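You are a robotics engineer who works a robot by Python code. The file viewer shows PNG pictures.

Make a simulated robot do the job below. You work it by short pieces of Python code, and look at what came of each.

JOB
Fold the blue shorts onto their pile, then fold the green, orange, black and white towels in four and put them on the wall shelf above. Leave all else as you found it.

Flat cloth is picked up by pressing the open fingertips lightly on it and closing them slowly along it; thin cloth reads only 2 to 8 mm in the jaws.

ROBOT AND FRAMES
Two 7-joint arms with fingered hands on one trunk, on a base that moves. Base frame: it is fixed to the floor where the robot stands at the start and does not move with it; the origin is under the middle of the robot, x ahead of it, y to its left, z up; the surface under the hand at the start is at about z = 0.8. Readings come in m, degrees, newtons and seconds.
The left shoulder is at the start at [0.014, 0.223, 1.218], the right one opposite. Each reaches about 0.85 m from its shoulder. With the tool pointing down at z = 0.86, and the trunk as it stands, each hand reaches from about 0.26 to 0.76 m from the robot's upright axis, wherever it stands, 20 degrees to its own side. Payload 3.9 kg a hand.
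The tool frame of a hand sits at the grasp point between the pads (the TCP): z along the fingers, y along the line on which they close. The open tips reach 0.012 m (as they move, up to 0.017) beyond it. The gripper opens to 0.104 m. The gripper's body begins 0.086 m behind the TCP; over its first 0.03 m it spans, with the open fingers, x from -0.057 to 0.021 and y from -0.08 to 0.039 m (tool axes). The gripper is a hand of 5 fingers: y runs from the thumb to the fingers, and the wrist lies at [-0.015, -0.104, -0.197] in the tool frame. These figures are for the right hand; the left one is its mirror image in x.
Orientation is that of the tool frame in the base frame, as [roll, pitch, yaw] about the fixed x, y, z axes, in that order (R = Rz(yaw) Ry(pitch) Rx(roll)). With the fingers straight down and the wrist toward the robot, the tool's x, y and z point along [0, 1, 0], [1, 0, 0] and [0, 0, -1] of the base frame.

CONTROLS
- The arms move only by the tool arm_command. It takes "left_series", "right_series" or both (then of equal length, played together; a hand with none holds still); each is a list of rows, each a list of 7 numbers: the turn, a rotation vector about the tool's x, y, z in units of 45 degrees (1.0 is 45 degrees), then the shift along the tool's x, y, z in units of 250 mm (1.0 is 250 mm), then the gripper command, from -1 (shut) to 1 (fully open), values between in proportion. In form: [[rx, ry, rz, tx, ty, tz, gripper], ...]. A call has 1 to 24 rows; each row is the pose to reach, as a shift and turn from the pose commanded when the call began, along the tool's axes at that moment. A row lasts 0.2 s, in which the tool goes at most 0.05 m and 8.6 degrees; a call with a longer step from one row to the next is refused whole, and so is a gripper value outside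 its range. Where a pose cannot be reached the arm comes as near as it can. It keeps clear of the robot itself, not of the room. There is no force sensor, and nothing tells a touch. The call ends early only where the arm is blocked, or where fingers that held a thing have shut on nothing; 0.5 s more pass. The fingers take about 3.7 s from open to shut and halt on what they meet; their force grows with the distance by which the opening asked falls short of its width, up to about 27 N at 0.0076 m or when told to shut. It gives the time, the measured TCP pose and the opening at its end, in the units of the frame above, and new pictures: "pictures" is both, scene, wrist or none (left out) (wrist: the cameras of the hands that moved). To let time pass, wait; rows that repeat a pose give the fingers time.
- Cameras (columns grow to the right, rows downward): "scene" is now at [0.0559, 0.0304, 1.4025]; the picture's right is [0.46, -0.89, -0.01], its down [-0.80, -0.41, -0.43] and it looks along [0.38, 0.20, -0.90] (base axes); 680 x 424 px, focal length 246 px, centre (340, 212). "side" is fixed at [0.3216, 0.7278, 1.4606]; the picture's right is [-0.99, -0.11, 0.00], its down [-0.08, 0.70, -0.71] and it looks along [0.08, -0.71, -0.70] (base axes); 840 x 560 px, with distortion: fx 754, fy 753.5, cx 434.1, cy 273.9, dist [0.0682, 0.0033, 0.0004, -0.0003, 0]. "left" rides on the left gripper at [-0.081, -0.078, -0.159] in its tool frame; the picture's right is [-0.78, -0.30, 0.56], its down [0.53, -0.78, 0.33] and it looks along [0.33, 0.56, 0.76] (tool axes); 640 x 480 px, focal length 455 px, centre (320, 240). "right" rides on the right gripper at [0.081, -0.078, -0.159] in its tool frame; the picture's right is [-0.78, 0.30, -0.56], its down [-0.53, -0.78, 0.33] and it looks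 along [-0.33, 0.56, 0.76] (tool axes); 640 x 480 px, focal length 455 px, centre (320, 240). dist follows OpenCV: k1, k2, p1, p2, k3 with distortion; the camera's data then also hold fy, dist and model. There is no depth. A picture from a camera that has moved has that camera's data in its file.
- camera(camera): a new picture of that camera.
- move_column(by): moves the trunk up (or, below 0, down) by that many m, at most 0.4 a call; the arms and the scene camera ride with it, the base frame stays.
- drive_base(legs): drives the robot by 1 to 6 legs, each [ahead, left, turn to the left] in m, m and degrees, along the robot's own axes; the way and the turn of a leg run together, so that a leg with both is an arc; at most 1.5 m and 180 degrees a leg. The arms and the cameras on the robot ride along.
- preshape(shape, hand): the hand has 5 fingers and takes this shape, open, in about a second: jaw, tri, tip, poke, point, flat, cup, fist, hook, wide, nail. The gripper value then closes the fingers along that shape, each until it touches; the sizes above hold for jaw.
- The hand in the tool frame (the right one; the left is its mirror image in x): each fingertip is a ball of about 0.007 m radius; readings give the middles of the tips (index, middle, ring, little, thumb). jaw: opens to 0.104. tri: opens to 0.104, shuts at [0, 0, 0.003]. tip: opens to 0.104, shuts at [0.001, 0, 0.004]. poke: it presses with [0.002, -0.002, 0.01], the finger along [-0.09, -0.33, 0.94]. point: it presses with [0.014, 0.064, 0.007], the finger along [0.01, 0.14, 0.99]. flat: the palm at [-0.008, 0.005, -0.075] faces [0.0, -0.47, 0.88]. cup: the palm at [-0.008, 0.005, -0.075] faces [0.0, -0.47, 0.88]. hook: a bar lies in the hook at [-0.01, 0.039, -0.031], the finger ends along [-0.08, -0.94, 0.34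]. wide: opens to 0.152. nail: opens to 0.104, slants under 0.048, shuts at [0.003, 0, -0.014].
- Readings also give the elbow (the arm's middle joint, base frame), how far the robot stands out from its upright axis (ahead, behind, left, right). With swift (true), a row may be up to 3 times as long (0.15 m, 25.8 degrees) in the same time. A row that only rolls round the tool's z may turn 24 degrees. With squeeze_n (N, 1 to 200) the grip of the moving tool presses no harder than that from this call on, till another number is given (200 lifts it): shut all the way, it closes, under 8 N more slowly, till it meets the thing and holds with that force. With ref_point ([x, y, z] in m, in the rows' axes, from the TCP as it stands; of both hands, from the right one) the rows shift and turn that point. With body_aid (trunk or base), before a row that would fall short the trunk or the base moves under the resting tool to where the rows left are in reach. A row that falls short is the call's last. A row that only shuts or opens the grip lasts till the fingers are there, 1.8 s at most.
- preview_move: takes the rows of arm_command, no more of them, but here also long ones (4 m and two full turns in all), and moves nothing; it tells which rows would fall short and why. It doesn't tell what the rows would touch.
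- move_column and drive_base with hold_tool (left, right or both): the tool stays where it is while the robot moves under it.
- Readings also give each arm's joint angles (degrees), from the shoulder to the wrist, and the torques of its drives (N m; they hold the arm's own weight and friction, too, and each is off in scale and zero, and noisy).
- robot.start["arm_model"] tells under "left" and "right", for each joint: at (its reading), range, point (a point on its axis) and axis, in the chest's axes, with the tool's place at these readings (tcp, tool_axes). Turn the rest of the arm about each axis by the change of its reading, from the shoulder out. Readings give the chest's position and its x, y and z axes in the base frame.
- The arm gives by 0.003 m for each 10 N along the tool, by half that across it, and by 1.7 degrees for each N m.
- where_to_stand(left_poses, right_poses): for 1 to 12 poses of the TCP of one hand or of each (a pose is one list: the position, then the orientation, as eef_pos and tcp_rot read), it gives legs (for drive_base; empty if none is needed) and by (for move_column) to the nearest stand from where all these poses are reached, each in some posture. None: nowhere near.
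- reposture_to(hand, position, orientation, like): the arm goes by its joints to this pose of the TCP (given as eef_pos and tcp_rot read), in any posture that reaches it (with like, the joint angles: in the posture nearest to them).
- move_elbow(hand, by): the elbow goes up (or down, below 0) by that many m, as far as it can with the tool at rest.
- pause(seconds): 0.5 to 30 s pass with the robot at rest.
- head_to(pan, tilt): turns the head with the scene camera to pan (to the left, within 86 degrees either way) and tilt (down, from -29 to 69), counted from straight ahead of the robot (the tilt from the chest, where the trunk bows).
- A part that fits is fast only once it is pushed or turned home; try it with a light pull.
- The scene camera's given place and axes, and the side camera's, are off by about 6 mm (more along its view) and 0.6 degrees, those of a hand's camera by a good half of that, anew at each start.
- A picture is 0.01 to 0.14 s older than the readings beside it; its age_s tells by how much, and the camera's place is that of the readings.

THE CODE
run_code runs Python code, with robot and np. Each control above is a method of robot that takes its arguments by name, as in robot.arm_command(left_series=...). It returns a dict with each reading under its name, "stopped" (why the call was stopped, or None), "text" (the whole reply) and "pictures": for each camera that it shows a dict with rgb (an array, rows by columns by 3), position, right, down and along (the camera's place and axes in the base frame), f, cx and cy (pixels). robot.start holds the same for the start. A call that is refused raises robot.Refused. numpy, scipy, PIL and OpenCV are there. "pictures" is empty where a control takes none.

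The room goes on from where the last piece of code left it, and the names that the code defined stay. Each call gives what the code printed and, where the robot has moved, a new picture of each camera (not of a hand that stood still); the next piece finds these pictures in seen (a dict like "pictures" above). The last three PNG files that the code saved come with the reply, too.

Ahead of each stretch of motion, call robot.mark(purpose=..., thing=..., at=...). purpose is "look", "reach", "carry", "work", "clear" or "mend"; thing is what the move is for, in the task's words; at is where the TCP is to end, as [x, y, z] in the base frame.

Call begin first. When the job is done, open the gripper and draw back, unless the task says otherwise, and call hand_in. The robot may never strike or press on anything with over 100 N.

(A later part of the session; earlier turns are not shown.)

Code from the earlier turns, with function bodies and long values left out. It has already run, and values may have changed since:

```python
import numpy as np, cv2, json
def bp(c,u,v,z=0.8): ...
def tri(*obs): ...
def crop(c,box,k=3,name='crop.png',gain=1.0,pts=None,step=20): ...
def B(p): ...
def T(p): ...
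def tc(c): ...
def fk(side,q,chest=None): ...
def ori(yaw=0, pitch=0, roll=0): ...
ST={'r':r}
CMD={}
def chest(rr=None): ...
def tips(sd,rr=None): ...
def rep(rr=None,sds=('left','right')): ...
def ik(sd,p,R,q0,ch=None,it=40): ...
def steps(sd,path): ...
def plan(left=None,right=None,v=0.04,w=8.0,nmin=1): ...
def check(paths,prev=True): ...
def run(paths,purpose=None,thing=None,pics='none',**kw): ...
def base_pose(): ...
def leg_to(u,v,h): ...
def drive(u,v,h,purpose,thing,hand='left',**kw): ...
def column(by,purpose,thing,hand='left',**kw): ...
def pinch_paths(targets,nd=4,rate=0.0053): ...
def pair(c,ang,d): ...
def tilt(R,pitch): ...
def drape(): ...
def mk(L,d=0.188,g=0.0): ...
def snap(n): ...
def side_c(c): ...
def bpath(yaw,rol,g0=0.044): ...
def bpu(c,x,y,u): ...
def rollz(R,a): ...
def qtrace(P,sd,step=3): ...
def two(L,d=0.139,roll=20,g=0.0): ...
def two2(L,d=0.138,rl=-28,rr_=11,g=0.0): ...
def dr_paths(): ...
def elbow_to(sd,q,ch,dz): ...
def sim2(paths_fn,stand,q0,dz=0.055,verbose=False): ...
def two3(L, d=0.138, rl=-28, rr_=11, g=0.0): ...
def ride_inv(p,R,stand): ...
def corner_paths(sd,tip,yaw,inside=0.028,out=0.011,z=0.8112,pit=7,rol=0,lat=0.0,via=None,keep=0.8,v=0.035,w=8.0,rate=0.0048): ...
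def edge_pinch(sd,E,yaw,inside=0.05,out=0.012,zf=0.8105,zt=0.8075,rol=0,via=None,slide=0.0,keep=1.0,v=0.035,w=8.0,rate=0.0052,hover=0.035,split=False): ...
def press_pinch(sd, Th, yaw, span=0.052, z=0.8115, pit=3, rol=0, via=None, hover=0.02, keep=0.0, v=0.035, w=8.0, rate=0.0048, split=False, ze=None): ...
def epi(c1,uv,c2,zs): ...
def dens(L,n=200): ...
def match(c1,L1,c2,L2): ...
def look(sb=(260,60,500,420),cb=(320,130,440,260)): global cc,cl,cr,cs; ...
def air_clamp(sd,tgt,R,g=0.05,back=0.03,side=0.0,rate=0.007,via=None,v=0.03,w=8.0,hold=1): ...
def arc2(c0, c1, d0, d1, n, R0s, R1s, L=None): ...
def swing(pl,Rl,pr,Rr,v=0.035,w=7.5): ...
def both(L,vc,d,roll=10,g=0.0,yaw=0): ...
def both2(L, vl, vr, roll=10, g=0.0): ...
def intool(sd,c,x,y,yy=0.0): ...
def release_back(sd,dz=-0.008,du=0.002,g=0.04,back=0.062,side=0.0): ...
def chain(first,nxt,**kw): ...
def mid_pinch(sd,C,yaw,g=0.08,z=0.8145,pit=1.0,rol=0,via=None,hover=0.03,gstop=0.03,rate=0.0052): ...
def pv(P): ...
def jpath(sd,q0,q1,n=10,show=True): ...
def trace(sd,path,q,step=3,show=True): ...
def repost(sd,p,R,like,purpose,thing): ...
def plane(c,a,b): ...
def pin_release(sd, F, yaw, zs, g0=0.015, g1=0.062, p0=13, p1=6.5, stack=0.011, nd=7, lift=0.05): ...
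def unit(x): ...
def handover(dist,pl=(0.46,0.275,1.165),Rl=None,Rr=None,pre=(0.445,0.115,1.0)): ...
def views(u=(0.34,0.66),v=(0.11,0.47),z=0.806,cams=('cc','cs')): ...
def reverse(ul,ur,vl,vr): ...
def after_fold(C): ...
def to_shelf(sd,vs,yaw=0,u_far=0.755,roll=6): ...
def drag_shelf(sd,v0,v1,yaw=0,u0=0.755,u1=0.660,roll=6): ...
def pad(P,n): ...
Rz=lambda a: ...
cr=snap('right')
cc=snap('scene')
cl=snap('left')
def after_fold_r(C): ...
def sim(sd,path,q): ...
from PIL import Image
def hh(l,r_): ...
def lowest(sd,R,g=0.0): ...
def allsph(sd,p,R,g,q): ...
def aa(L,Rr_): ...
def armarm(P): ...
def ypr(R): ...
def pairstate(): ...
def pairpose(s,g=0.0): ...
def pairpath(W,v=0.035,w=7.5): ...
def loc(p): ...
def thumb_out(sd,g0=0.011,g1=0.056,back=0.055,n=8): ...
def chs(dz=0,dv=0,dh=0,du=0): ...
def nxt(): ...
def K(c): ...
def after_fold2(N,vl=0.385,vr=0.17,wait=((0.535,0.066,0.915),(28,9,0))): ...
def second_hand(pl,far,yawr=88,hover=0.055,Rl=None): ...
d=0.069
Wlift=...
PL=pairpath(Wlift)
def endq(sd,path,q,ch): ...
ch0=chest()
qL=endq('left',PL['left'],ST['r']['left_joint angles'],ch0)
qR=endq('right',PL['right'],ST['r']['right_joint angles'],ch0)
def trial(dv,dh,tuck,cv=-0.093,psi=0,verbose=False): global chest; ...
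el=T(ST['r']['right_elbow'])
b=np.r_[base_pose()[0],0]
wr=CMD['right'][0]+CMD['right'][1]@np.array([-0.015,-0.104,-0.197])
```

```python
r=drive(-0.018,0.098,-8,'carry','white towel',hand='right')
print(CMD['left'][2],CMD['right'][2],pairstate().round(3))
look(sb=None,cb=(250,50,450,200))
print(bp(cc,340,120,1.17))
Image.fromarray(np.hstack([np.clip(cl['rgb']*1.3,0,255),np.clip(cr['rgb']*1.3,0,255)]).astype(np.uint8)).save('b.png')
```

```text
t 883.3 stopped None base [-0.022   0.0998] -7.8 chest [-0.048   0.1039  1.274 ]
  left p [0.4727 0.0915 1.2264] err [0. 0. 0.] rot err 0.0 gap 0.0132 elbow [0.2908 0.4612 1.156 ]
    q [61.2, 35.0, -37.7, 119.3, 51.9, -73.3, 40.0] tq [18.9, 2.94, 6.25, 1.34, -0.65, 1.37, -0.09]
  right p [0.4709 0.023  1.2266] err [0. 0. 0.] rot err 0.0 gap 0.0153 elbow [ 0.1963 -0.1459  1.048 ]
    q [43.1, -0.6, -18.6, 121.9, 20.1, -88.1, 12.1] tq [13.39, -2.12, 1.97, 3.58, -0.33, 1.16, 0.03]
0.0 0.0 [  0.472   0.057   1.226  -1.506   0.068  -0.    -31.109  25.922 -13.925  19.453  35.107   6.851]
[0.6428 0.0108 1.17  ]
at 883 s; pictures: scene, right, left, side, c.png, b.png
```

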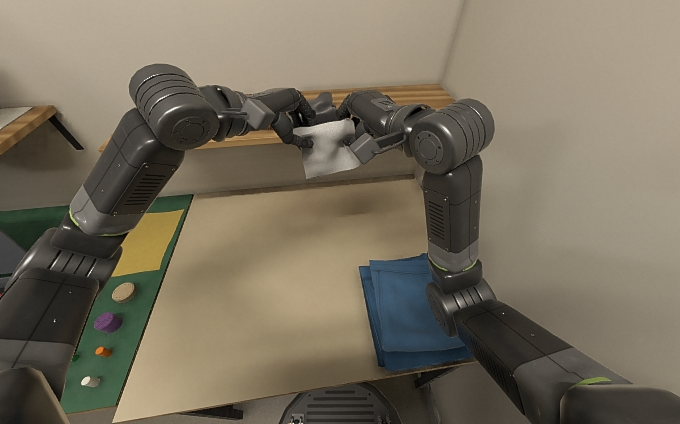

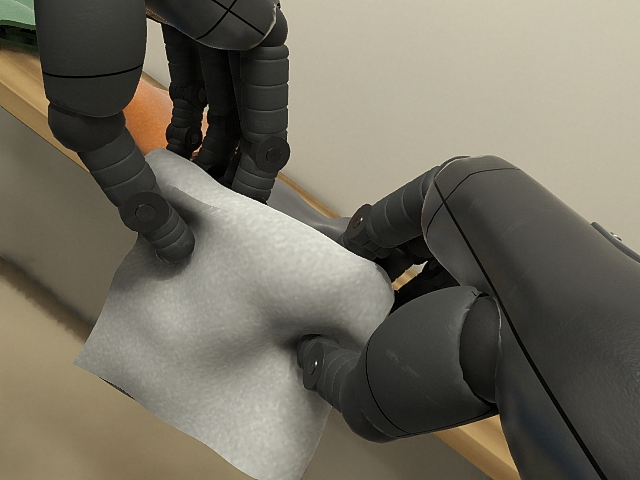

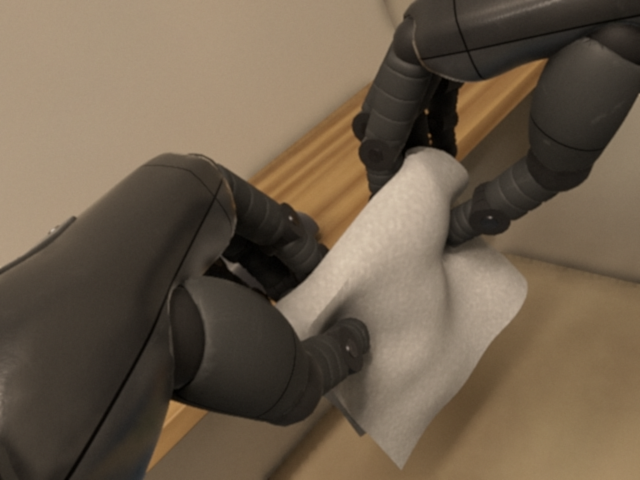

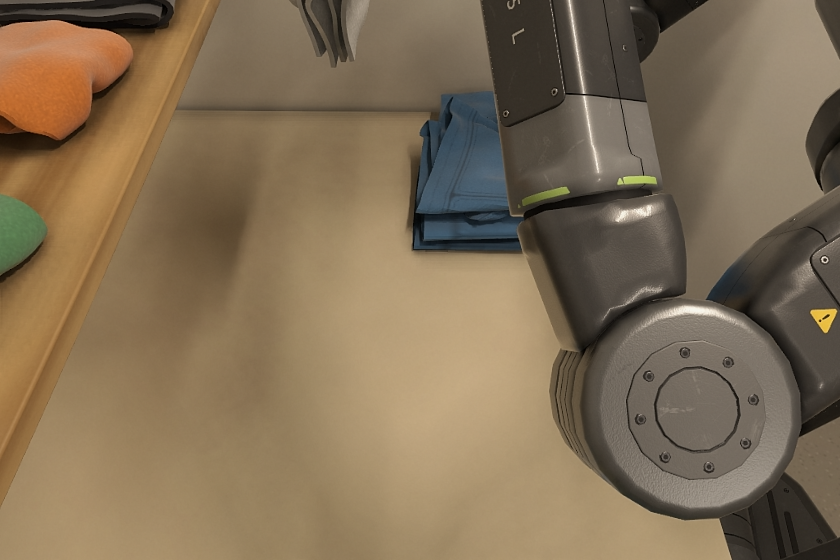

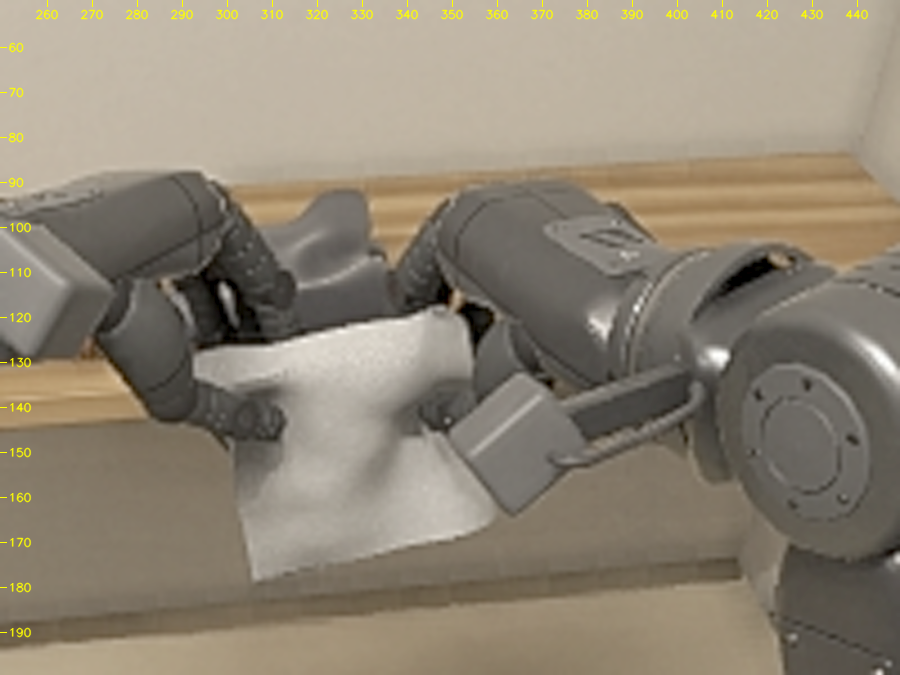

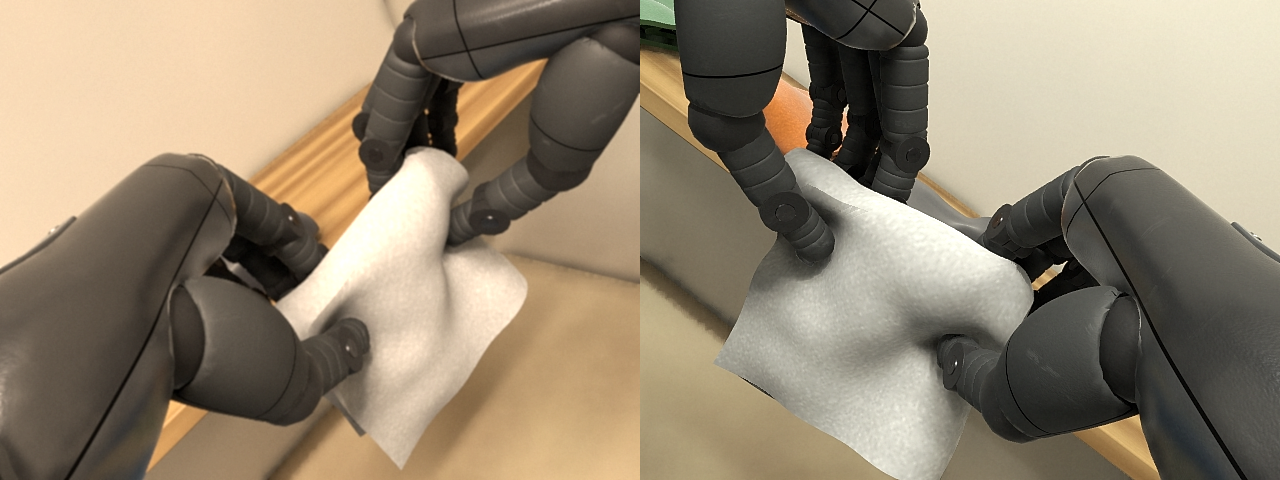

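```python
s=pairstate()
for n,o in dict(LB=[(cr,75,362),(cl,401,470),(cc,305.5,178.5)],RB=[(cl,526,290),(cc,359,165)]).items():
    t=tri(*o);print(n,t,loc(t[0]))
cv=-0.09
W=[(0.525,-0.02,1.285,-2,d,0,-33,34,-12,15,39,5),(0.60,-0.072,1.302,-1,d,0,-35,41,-10,12,42,4),(0.69,cv+0.003,1.295,0,d,0,-35,47,-7,12,43,3),(0.74,cv,1.274,0,d,0.002,-34,49,-7,12,44,3)]
P=pairpath(W);check(P);armarm(P)
for sd in P:qtrace(P,sd,3);print(sim(sd,P[sd],ST['r'][sd+'_joint angles']))
```

```text
LB (array([0.465 , 0.1067, 1.1348]), [0.0021, 0.0013, 0.003]) [-0.008  0.049 -0.092]
RB (array([ 0.4509, -0.0005,  1.1685]), [0.0031, 0.0031]) [-0.019 -0.058 -0.058]
left 13 rows ikerr 0.0002 q [ 82.   0. -48.  39.  57. -22.  -1.] elbow [0.342 0.261 1.241] {'back': (0.079, 'f')}
right 13 rows ikerr 0.0000 q [ 73.   2.  -8.  51.  34. -45. -19.] elbow [ 0.274 -0.177  1.195] {}
hand-hand (np.float64(0.01862843867972043), 'cam', 'cam')
preview: every row is in reach
left fingertips at the last pose, as now bent (base frame): [[0.749, 0.02, 1.284], [0.756, 0.035, 1.282], [0.761, 0.051, 1.28], [0.763, 0.069, 1.288], [0.734, 0.027, 1.269]]
right fingertips at the last pose, as now bent (base frame): [[0.759, -0.027, 1.28], [0.766, -0.043, 1.28], [0.766, -0.06, 1.279], [0.765, -0.077, 1.288], [0.744, -0.041, 1.267]]
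arm-arm (0.019, 'cam', 'cam')
    [63, 33, -39, 117, 51, -73, 40]
    [70, 23, -42, 105, 45, -68, 36]
    [74, 13, -44, 85, 40, -54, 28]
    [77, 6, -46, 62, 40, -36, 17]
    [82, 0, -48, 39, 57, -22, -1]
(array([ 82.,   0., -48.,  39.,  57., -22.,  -1.]), array([0.342, 0.261, 1.241]), 'vmin', np.float64(0.261), 'margin', 23)
    [45, 0, -17, 121, 21, -88, 12]
    [52, 3, -11, 114, 23, -86, 8]
    [58, 6, -7, 97, 25, -74, 1]
    [67, 4, -8, 71, 29, -58, -9]
    [73, 2, -8, 51, 34, -45, -19]
(array([ 73.,   2.,  -8.,  51.,  34., -45., -19.]), array([ 0.274, -0.177,  1.195]), 'vmin', np.float64(-0.192), 'margin', 23)
at 883 s; pictures: scene, side
```

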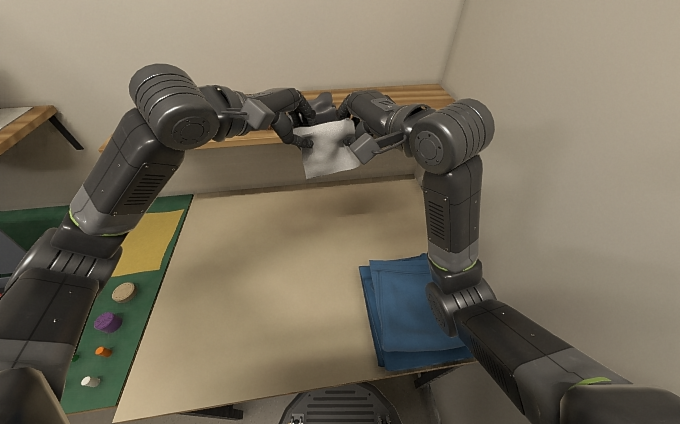

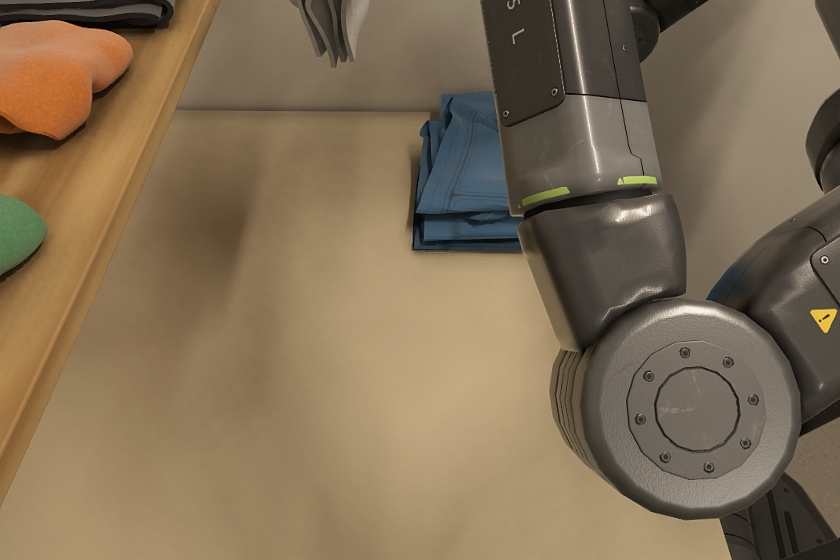

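```python
r=run(P,'carry','white towel',main='right');rep()
look(sb=None,cb=(300,30,430,160))
crop(cl,(150,60,640,480),1.8,'a.png',gain=1.3)
crop(cr,(0,60,490,480),1.8,'b.png',gain=1.3)
```

```text
t 887.4 stopped None base [-0.022  0.1  ] -7.8 chest [-0.0458  0.102   1.2744]
  left p [ 0.7396 -0.0568  1.2753] err [-0.0004 -0.0013  0.0003] rot err 0.3 gap 0.0133 elbow [0.341 0.263 1.238]
    q [81.1, 0.5, -46.5, 41.6, 52.7, -23.3, 1.5] tq [28.74, -0.65, 4.19, 6.24, -0.09, 1.62, 0.08]
  right p [ 0.7399 -0.1244  1.273 ] err [-0.0001  0.0001 -0.    ] rot err 0.4 gap 0.0153 elbow [ 0.2675 -0.2086  1.201 ]
    q [73.5, 8.7, -21.7, 52.4, 41.1, -41.0, -9.3] tq [19.03, -0.17, 2.72, 5.96, 0.24, 1.27, -0.07]
at 888 s; pictures: scene, right, left, side, c.png, a.png, b.png
```

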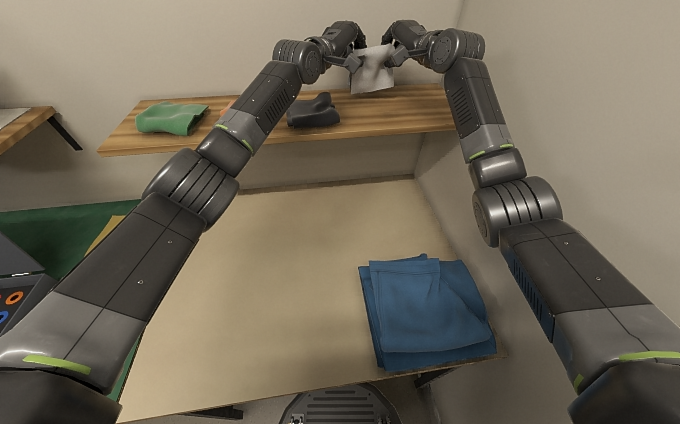

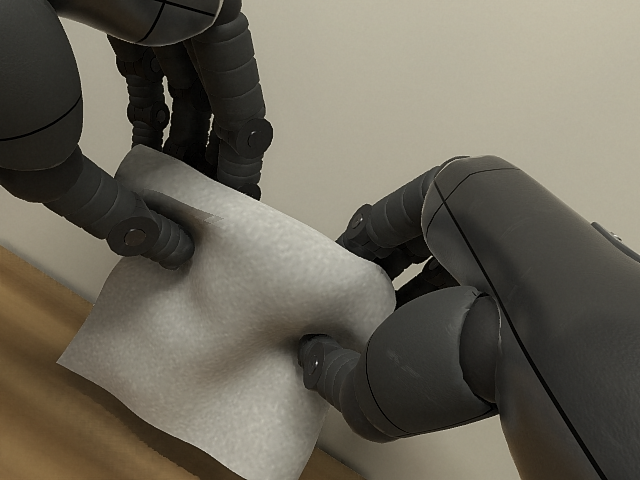

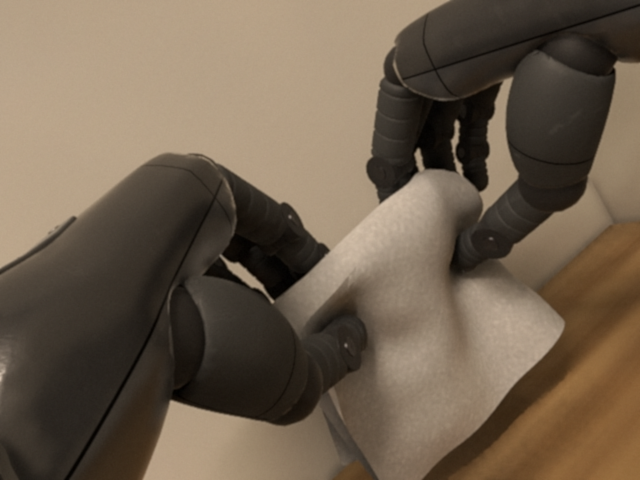

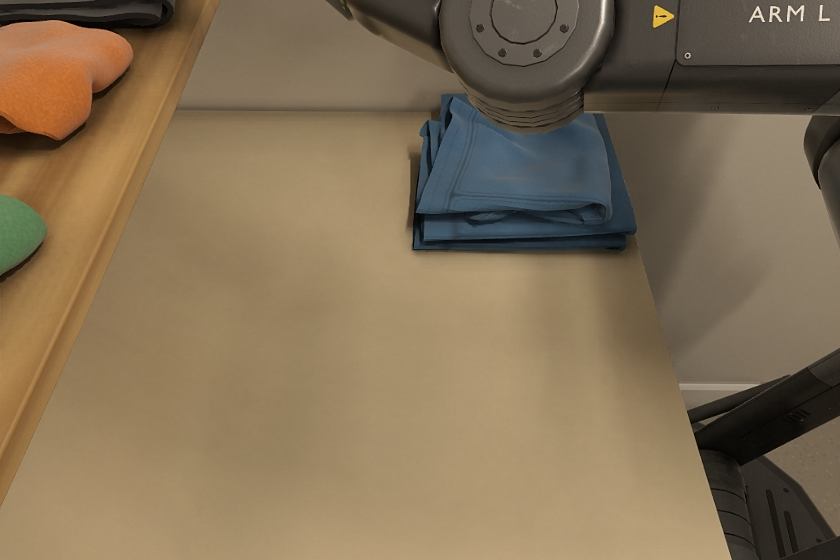

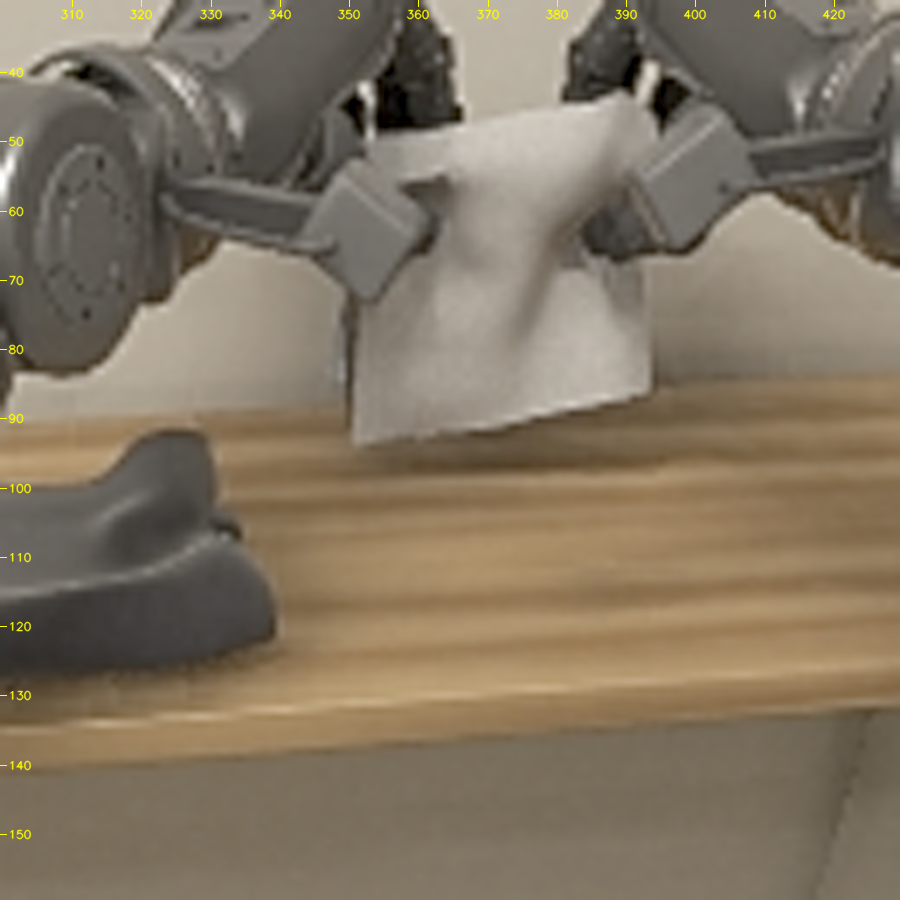

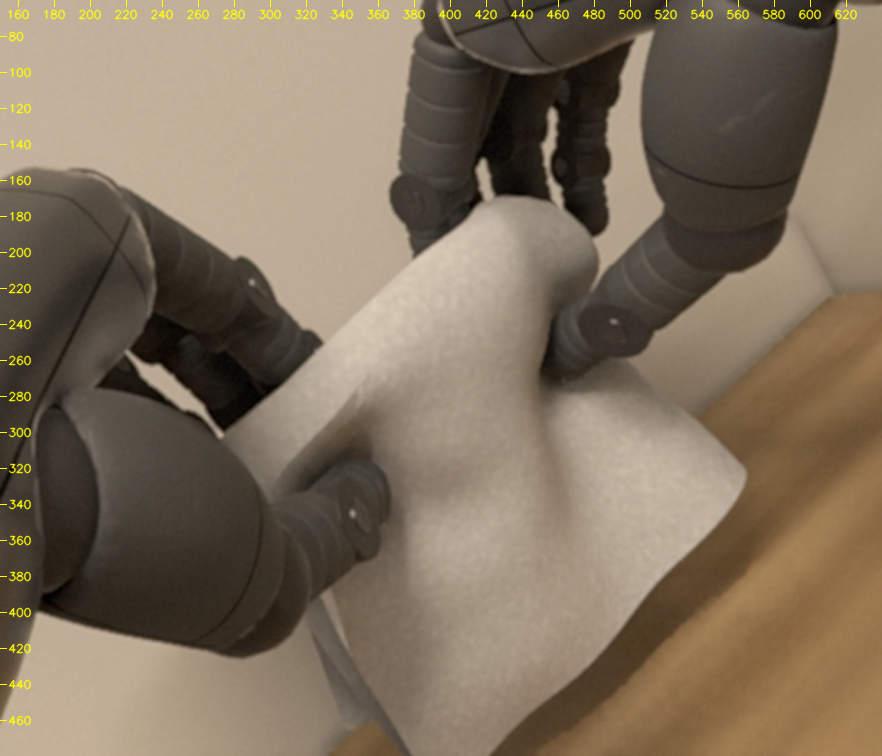

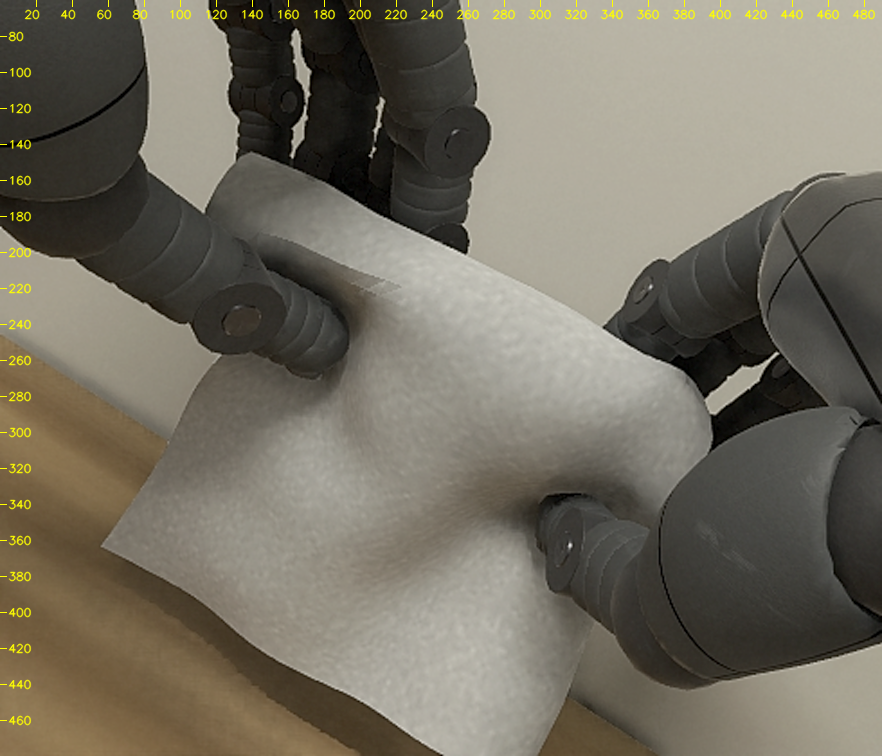

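```python
print(tri((cr,57,363),(cc,350.5,94)),tri((cl,564,326),(cc,393.5,86)))
W=[(0.731,cv,1.254,0,d,0.008,-33,48,-7,12,44,3),(0.70,cv,1.232,0,d,0.006,-33,46,-7,12,43,4),(0.674,cv,1.214,0,d,0.003,-33,43,-9,12,41,4),(0.658,cv,1.204,0,d,0,-34,40,-11,12,39,4)]
P=pairpath(W,v=0.015);check(P);armarm(P)
for sd in P:qtrace(P,sd,3);print(sim(sd,P[sd],ST['r'][sd+'_joint angles']))
```

```text
(array([ 0.7539, -0.0388,  1.184 ]), [0.0027, 0.0027]) (array([ 0.7186, -0.1456,  1.2142]), [0.0013, 0.0013])
left 11 rows ikerr 0.0003 q [ 67.   8. -45.  69.  38. -39.  19.] elbow [0.331 0.305 1.162] {'shelf': (0.04, 'th')}
right 11 rows ikerr 0.0003 q [ 56.  16. -21.  80.  35. -53.   2.] elbow [ 0.222 -0.244  1.114] {'shelf': (0.042, 'th'), 'wall': (0.034, 'elbow')}
hand-hand (np.float64(0.014331860943898003), 'cam', 'cam')
preview: every row is in reach
left fingertips at the last pose, as now bent (base frame): [[0.668, 0.009, 1.212], [0.676, 0.024, 1.209], [0.682, 0.041, 1.206], [0.685, 0.058, 1.214], [0.653, 0.019, 1.2]]
right fingertips at the last pose, as now bent (base frame): [[0.678, -0.037, 1.21], [0.685, -0.052, 1.21], [0.685, -0.07, 1.209], [0.685, -0.086, 1.218], [0.663, -0.051, 1.199]]
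arm-arm (0.014, 'cam', 'cam')
    [80, 1, -46, 42, 52, -23, 2]
    [75, 3, -46, 51, 41, -27, 12]
    [70, 5, -44, 63, 33, -34, 20]
    [67, 7, -45, 69, 36, -38, 20]
    [67, 8, -45, 69, 38, -39, 19]
(array([ 67.,   8., -45.,  69.,  38., -39.,  19.]), array([0.331, 0.305, 1.162]), 'vmin', np.float64(0.263), 'margin', 24)
    [73, 9, -22, 53, 41, -41, -9]
    [67, 11, -22, 61, 39, -42, -7]
    [60, 14, -21, 72, 37, -47, -2]
    [57, 15, -21, 79, 36, -51, 1]
    [56, 16, -21, 80, 35, -53, 2]
(array([ 56.,  16., -21.,  80.,  35., -53.,   2.]), array([ 0.222, -0.244,  1.114]), 'vmin', np.float64(-0.244), 'margin', 32)
at 888 s; pictures: scene, side
```

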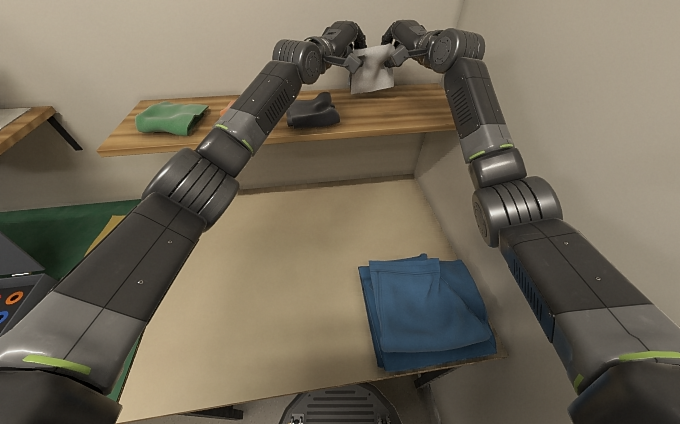

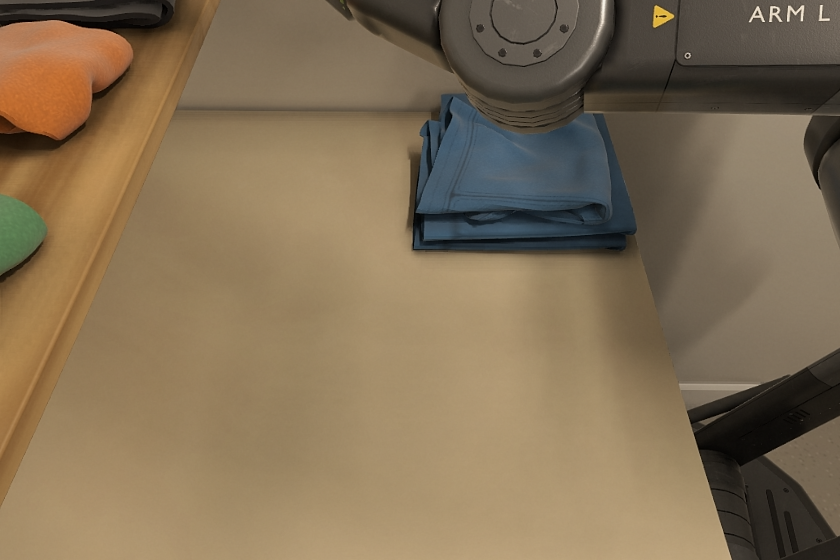

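```python
robot.mark(purpose='carry',thing='white towel',at=[float(x) for x in B(CMD['right'][0]).round(4)])
ST['r']=robot.move_elbow(hand='right',by=-0.015);rep()
W=[(0.736,cv,1.246,0,d,0.02,-34,48,-6,12,50,2),(0.708,cv,1.226,0,d,0.016,-33,46,-7,12,49,3),(0.678,cv,1.211,0,d,0.007,-33,43,-9,12,44,4),(0.657,cv,1.204,0,d,0,-34,40,-11,12,39,4)]
P=pairpath(W,v=0.015);check(P);armarm(P)
for sd in P:qtrace(P,sd,3);print(sim(sd,P[sd],ST['r'][sd+'_joint angles']))
```

```text
t 888.1 stopped None base [-0.022  0.1  ] -7.8 chest [-0.0457  0.1021  1.2744]
  left p [ 0.7397 -0.0567  1.2753] err [-0.0003 -0.0012  0.0003] rot err 0.2 gap 0.0133 elbow [0.341 0.263 1.238]
    q [81.1, 0.5, -46.5, 41.6, 52.7, -23.3, 1.5] tq [30.23, -1.45, 4.33, 5.75, 0.0, 1.79, 0.03]
  right p [ 0.7399 -0.1239  1.2723] err [-0.0001  0.0006 -0.0007] rot err 0.3 gap 0.0153 elbow [ 0.2681 -0.2037  1.198 ]
    q [73.1, 7.7, -19.4, 52.5, 39.9, -41.8, -10.6] tq [19.51, -0.17, 2.71, 5.97, 0.07, 1.19, -0.06]
left 13 rows ikerr 0.0002 q [ 67.   8. -45.  70.  38. -39.  20.] elbow [0.331 0.306 1.161] {'shelf': (0.04, 'th'), 'back': (0.079, 'f')}
right 13 rows ikerr 0.0003 q [ 56.  14. -18.  81.  34. -54.  -0.] elbow [ 0.224 -0.233  1.109] {'shelf': (0.04, 'th'), 'wall': (0.045, 'elbow')}
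hand-hand (np.float64(0.01593761255965391), 'cam', 'cam')
preview: every row is in reach
left fingertips at the last pose, as now bent (base frame): [[0.668, 0.009, 1.212], [0.675, 0.024, 1.209], [0.681, 0.041, 1.206], [0.684, 0.058, 1.214], [0.652, 0.019, 1.2]]
right fingertips at the last pose, as now bent (base frame): [[0.677, -0.037, 1.21], [0.684, -0.052, 1.21], [0.684, -0.07, 1.209], [0.684, -0.086, 1.218], [0.662, -0.051, 1.199]]
arm-arm (0.016, 'cam', 'cam')
    [81, 1, -47, 42, 53, -23, 1]
    [78, 1, -47, 44, 48, -24, 5]
    [72, 4, -45, 57, 36, -30, 16]
    [68, 6, -45, 66, 35, -36, 20]
    [67, 8, -45, 70, 38, -39, 20]
(array([ 67.,   8., -45.,  70.,  38., -39.,  20.]), array([0.331, 0.306, 1.161]), 'vmin', np.float64(0.262), 'margin', 24)
    [71, 8, -19, 54, 40, -39, -11]
    [64, 9, -19, 59, 39, -33, -12]
    [58, 11, -18, 69, 37, -38, -8]
    [56, 13, -17, 77, 35, -47, -4]
    [56, 14, -18, 81, 34, -54, 0]
(array([ 56.,  14., -18.,  81.,  34., -54.,  -0.]), array([ 0.224, -0.233,  1.109]), 'vmin', np.float64(-0.233), 'margin', 31)
at 888 s; pictures: scene, side
```

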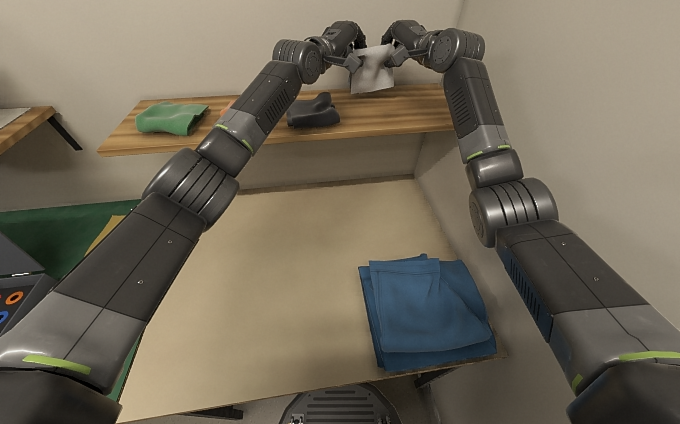

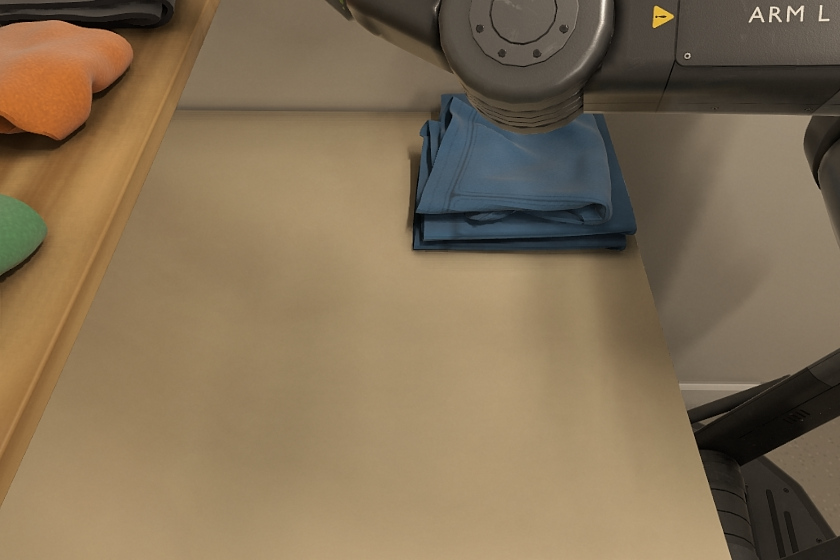

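```python
r=run(P,'carry','white towel',main='right');rep()
look(sb=None,cb=(310,50,430,170))
crop(cl,(150,60,640,480),1.8,'a.png',gain=1.3)
crop(cr,(0,60,490,480),1.8,'b.png',gain=1.3)
print(tips('right').round(3));print(tips('left').round(3))
```

```text
t 892.0 stopped None base [-0.022  0.1  ] -7.8 chest [-0.0465  0.1021  1.2739]
  left p [ 0.6565 -0.0556  1.2044] err [-0.0005 -0.0001  0.0004] rot err 0.1 gap 0.0132 elbow [0.3293 0.3087 1.163 ]
    q [67.7, 8.2, -45.8, 69.9, 38.4, -39.1, 20.4] tq [27.49, -2.2, 5.61, 5.32, -0.23, 1.41, -0.04]
  right p [ 0.6569 -0.1246  1.204 ] err [-0.0001 -0.0001  0.    ] rot err 0.2 gap 0.0148 elbow [ 0.2188 -0.2462  1.116 ]
    q [56.7, 16.7, -21.7, 80.9, 35.8, -52.5, 3.2] tq [17.06, 0.8, 4.05, 5.23, -0.08, 1.2, 0.0]
[[ 0.668 -0.116  1.21 ]
 [ 0.674 -0.132  1.21 ]
 [ 0.671 -0.149  1.209]
 [ 0.669 -0.166  1.219]
 [ 0.651 -0.127  1.198]]
[[ 0.664 -0.068  1.212]
 [ 0.673 -0.055  1.209]
 [ 0.681 -0.038  1.206]
 [ 0.686 -0.022  1.214]
 [ 0.649 -0.057  1.2  ]]
at 892 s; pictures: scene, right, left, side, c.png, a.png, b.png
```

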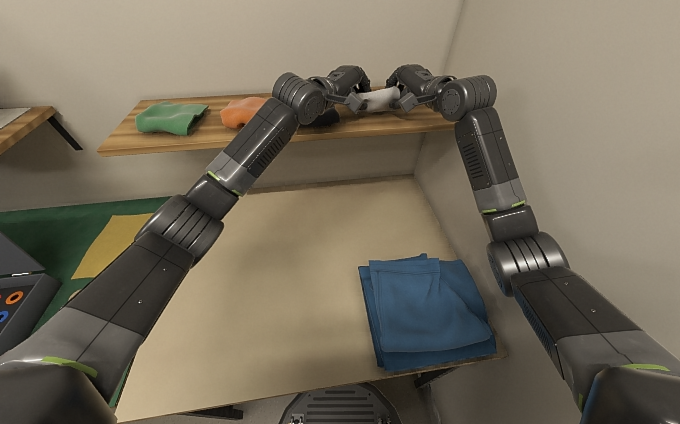

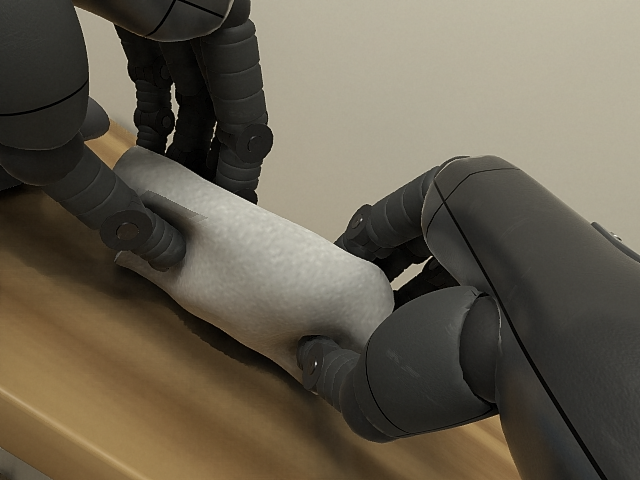

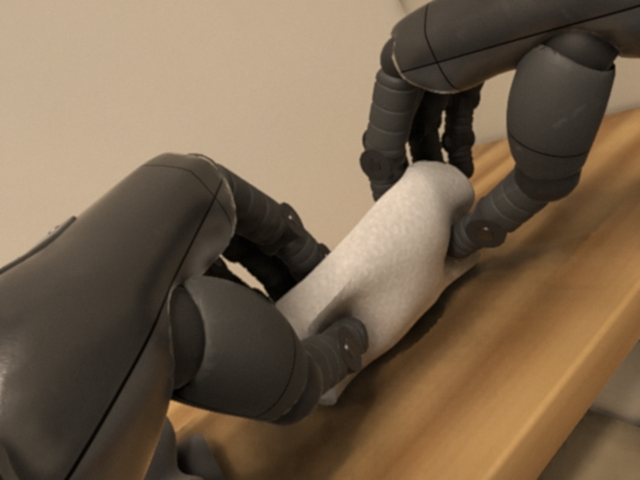

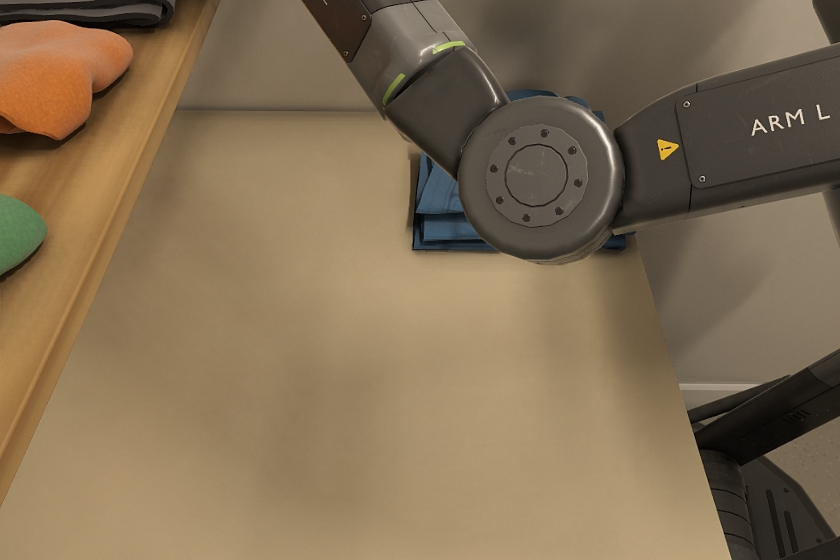

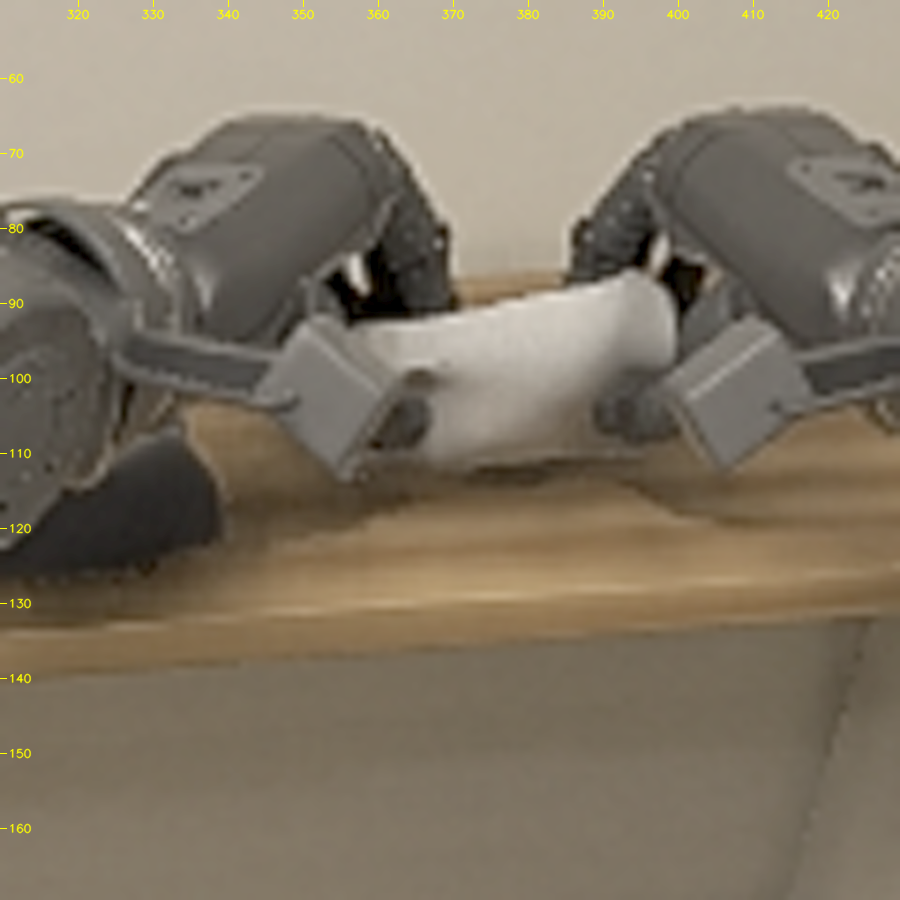

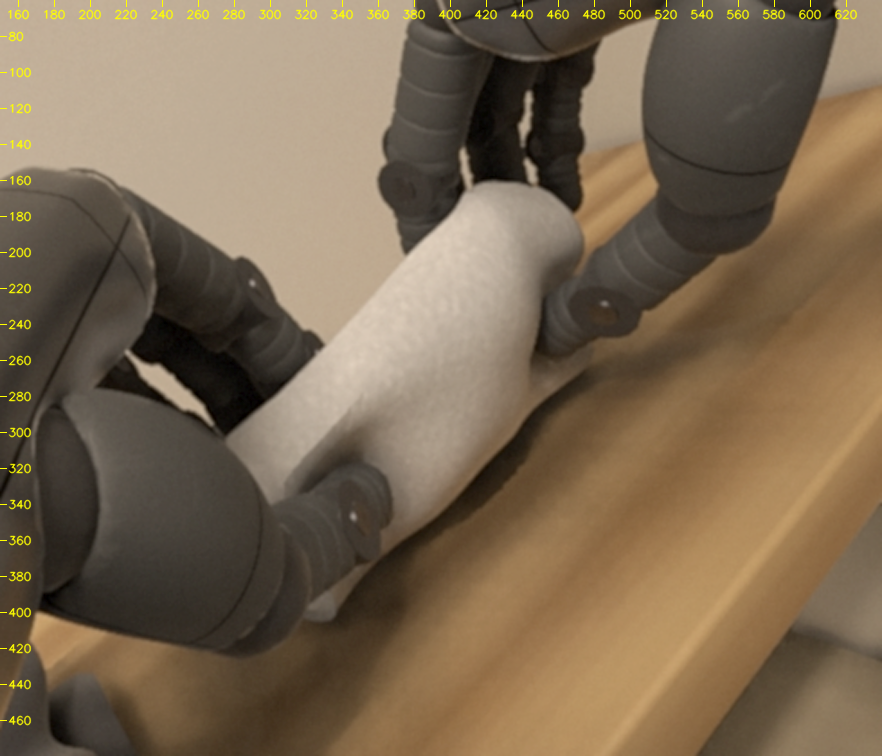

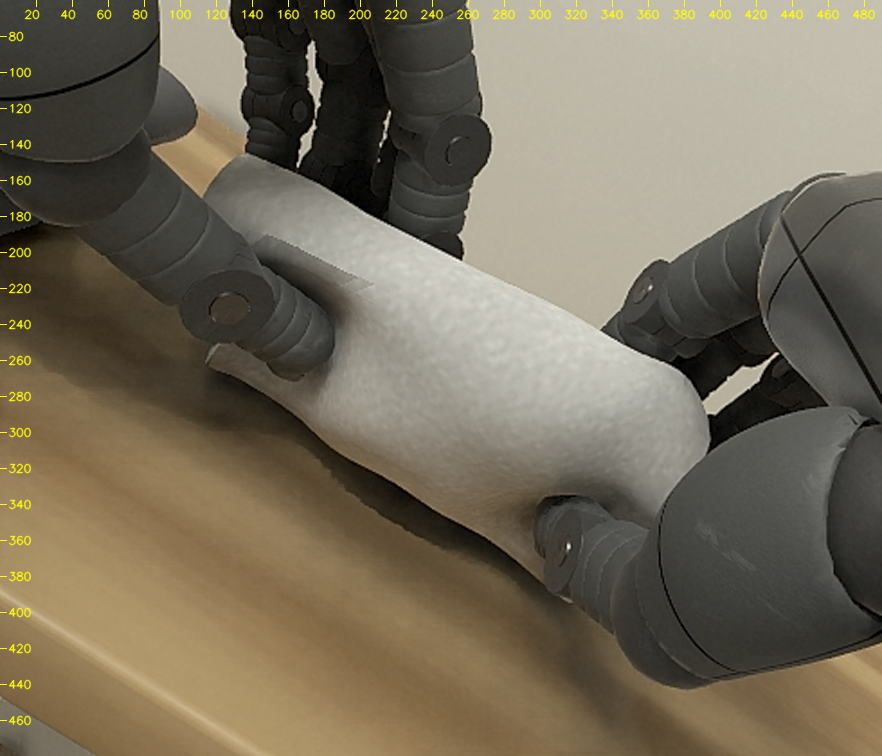

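```python
L=thumb_out('left',g0=0.013,g1=0.058)
sv=dict(CMD);CMD['left']=L[-1]
L2=plan(left=[((0.535,0.04,1.255),ori(-30,38,-14),0.058),((0.47,0.13,1.25),ori(-22,34,-22),0.056)],v=0.03)['left'];CMD.update(sv)
Rp=[CMD['right']]*8+pin_release('right',(0.671,-0.124),4,1.177,g1=0.066)
L=L+L2;n=max(len(L),len(Rp));print(len(L),len(Rp))
P={'left':pad(L,n),'right':pad(Rp,n)}
check(P);armarm(P)
for sd in P:qtrace(P,sd,3);print(sim(sd,P[sd],ST['r'][sd+'_joint angles']),steps(sd,P[sd]))
```

```text
21 24
left 24 rows ikerr 0.0002 q [ 51.  39. -27. 127.  46. -70.  46.] elbow [0.262 0.486 1.126] {'shelf': (0.038, 'th')}
right 24 rows ikerr 0.0001 q [ 74.  10. -29.  64.  30. -86.  12.] elbow [ 0.268 -0.217  1.203] {'shelf': (0.042, 'th'), 'wall': (0.03, 'elbow')}
hand-hand (np.float64(0.021837256986191822), 'cam', 'cam')
preview: every row is in reach
left fingertips at the last pose, as now bent (base frame): [[0.462, 0.173, 1.258], [0.468, 0.188, 1.252], [0.471, 0.205, 1.247], [0.474, 0.223, 1.252], [0.444, 0.18, 1.247]]
right fingertips at the last pose, as now bent (base frame): [[0.654, -0.044, 1.193], [0.658, -0.06, 1.192], [0.656, -0.077, 1.195], [0.659, -0.092, 1.207], [0.633, -0.056, 1.192]]
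arm-arm (0.022, 'cam', 'cam')
    [68, 8, -46, 69, 39, -39, 20]
    [69, 7, -46, 66, 40, -38, 19]
    [69, 8, -46, 69, 39, -39, 20]
    [66, 11, -45, 78, 37, -44, 24]
    [64, 16, -43, 91, 35, -52, 29]
    [61, 24, -38, 108, 37, -63, 36]
    [55, 34, -31, 122, 42, -69, 43]
    [51, 39, -27, 127, 46, -70, 46]
    [51, 39, -27, 127, 46, -70, 46]
(array([ 51.,  39., -27., 127.,  46., -70.,  46.]), array([0.262, 0.486, 1.126]), 'vmin', np.float64(0.3), 'margin', 17) (np.float64(0.027451399954478768), np.float64(2.003666008349825))
    [57, 17, -22, 80, 36, -52, 3]
    [57, 17, -22, 80, 36, -52, 3]
    [57, 17, -22, 80, 36, -52, 3]
    [60, 15, -23, 78, 33, -60, 6]
    [69, 12, -27, 70, 29, -73, 10]
    [74, 10, -29, 63, 29, -79, 11]
    [75, 10, -29, 62, 30, -82, 11]
    [75, 10, -29, 62, 30, -85, 11]
    [74, 10, -29, 64, 30, -86, 12]
(array([ 74.,  10., -29.,  64.,  30., -86.,  12.]), array([ 0.268, -0.217,  1.203]), 'vmin', np.float64(-0.248), 'margin', 29) (np.float64(0.002833333333333409), np.float64(4.878203633655532))
at 892 s; pictures: scene, side
```

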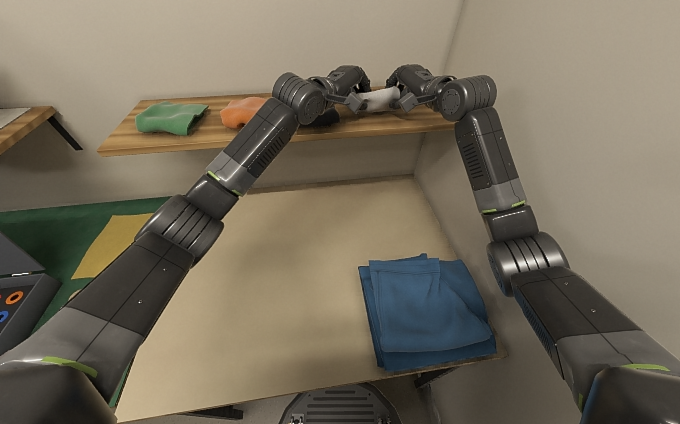

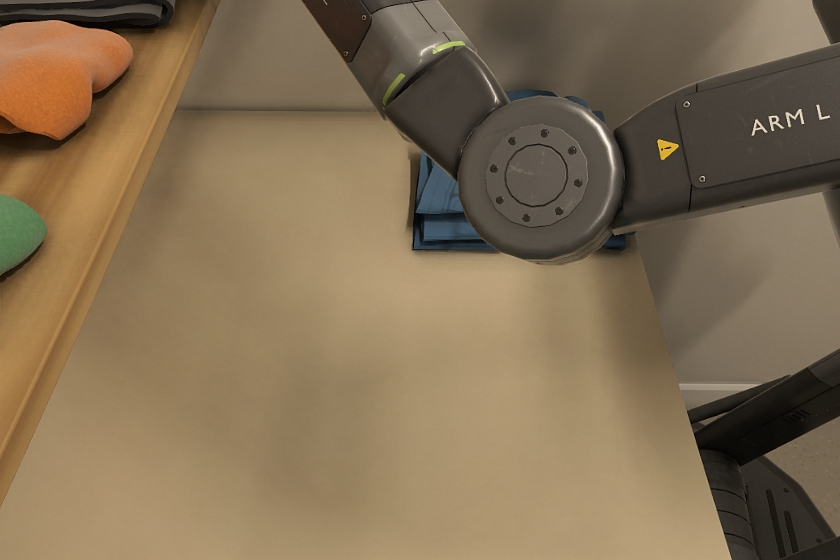

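```python
r=run({'left':P['left'][:8]},'clear','white towel')
if not r['stopped']: r=run({sd:P[sd][8:] for sd in P},'clear','white towel',main='right')
rep()
look(sb=None,cb=(280,50,430,170))
crop(cl,(200,0,640,380),2,'a.png',gain=1.4)
crop(cr,(0,0,490,480),1.8,'b.png',gain=1.3)
```

```text
t 898.6 stopped None base [-0.022  0.1  ] -7.8 chest [-0.0471  0.1036  1.2743]
  left p [0.47   0.1292 1.2506] err [-0.     -0.0008  0.0006] rot err 0.3 gap 0.0568 elbow [0.2613 0.4848 1.127 ]
    q [51.8, 38.7, -26.9, 127.1, 46.5, -69.7, 45.7] tq [18.12, 3.16, 5.8, 1.25, -0.72, 1.45, 0.03]
  right p [ 0.6299 -0.1267  1.1942] err [-0.0005  0.0002 -0.0002] rot err 0.2 gap 0.0666 elbow [ 0.2654 -0.2175  1.203 ]
    q [74.0, 10.7, -28.6, 64.8, 30.5, -86.0, 11.3] tq [17.5, 0.56, 3.64, 5.01, -0.12, 0.59, -0.1]
at 899 s; pictures: scene, right, left, side, c.png, a.png, b.png
```

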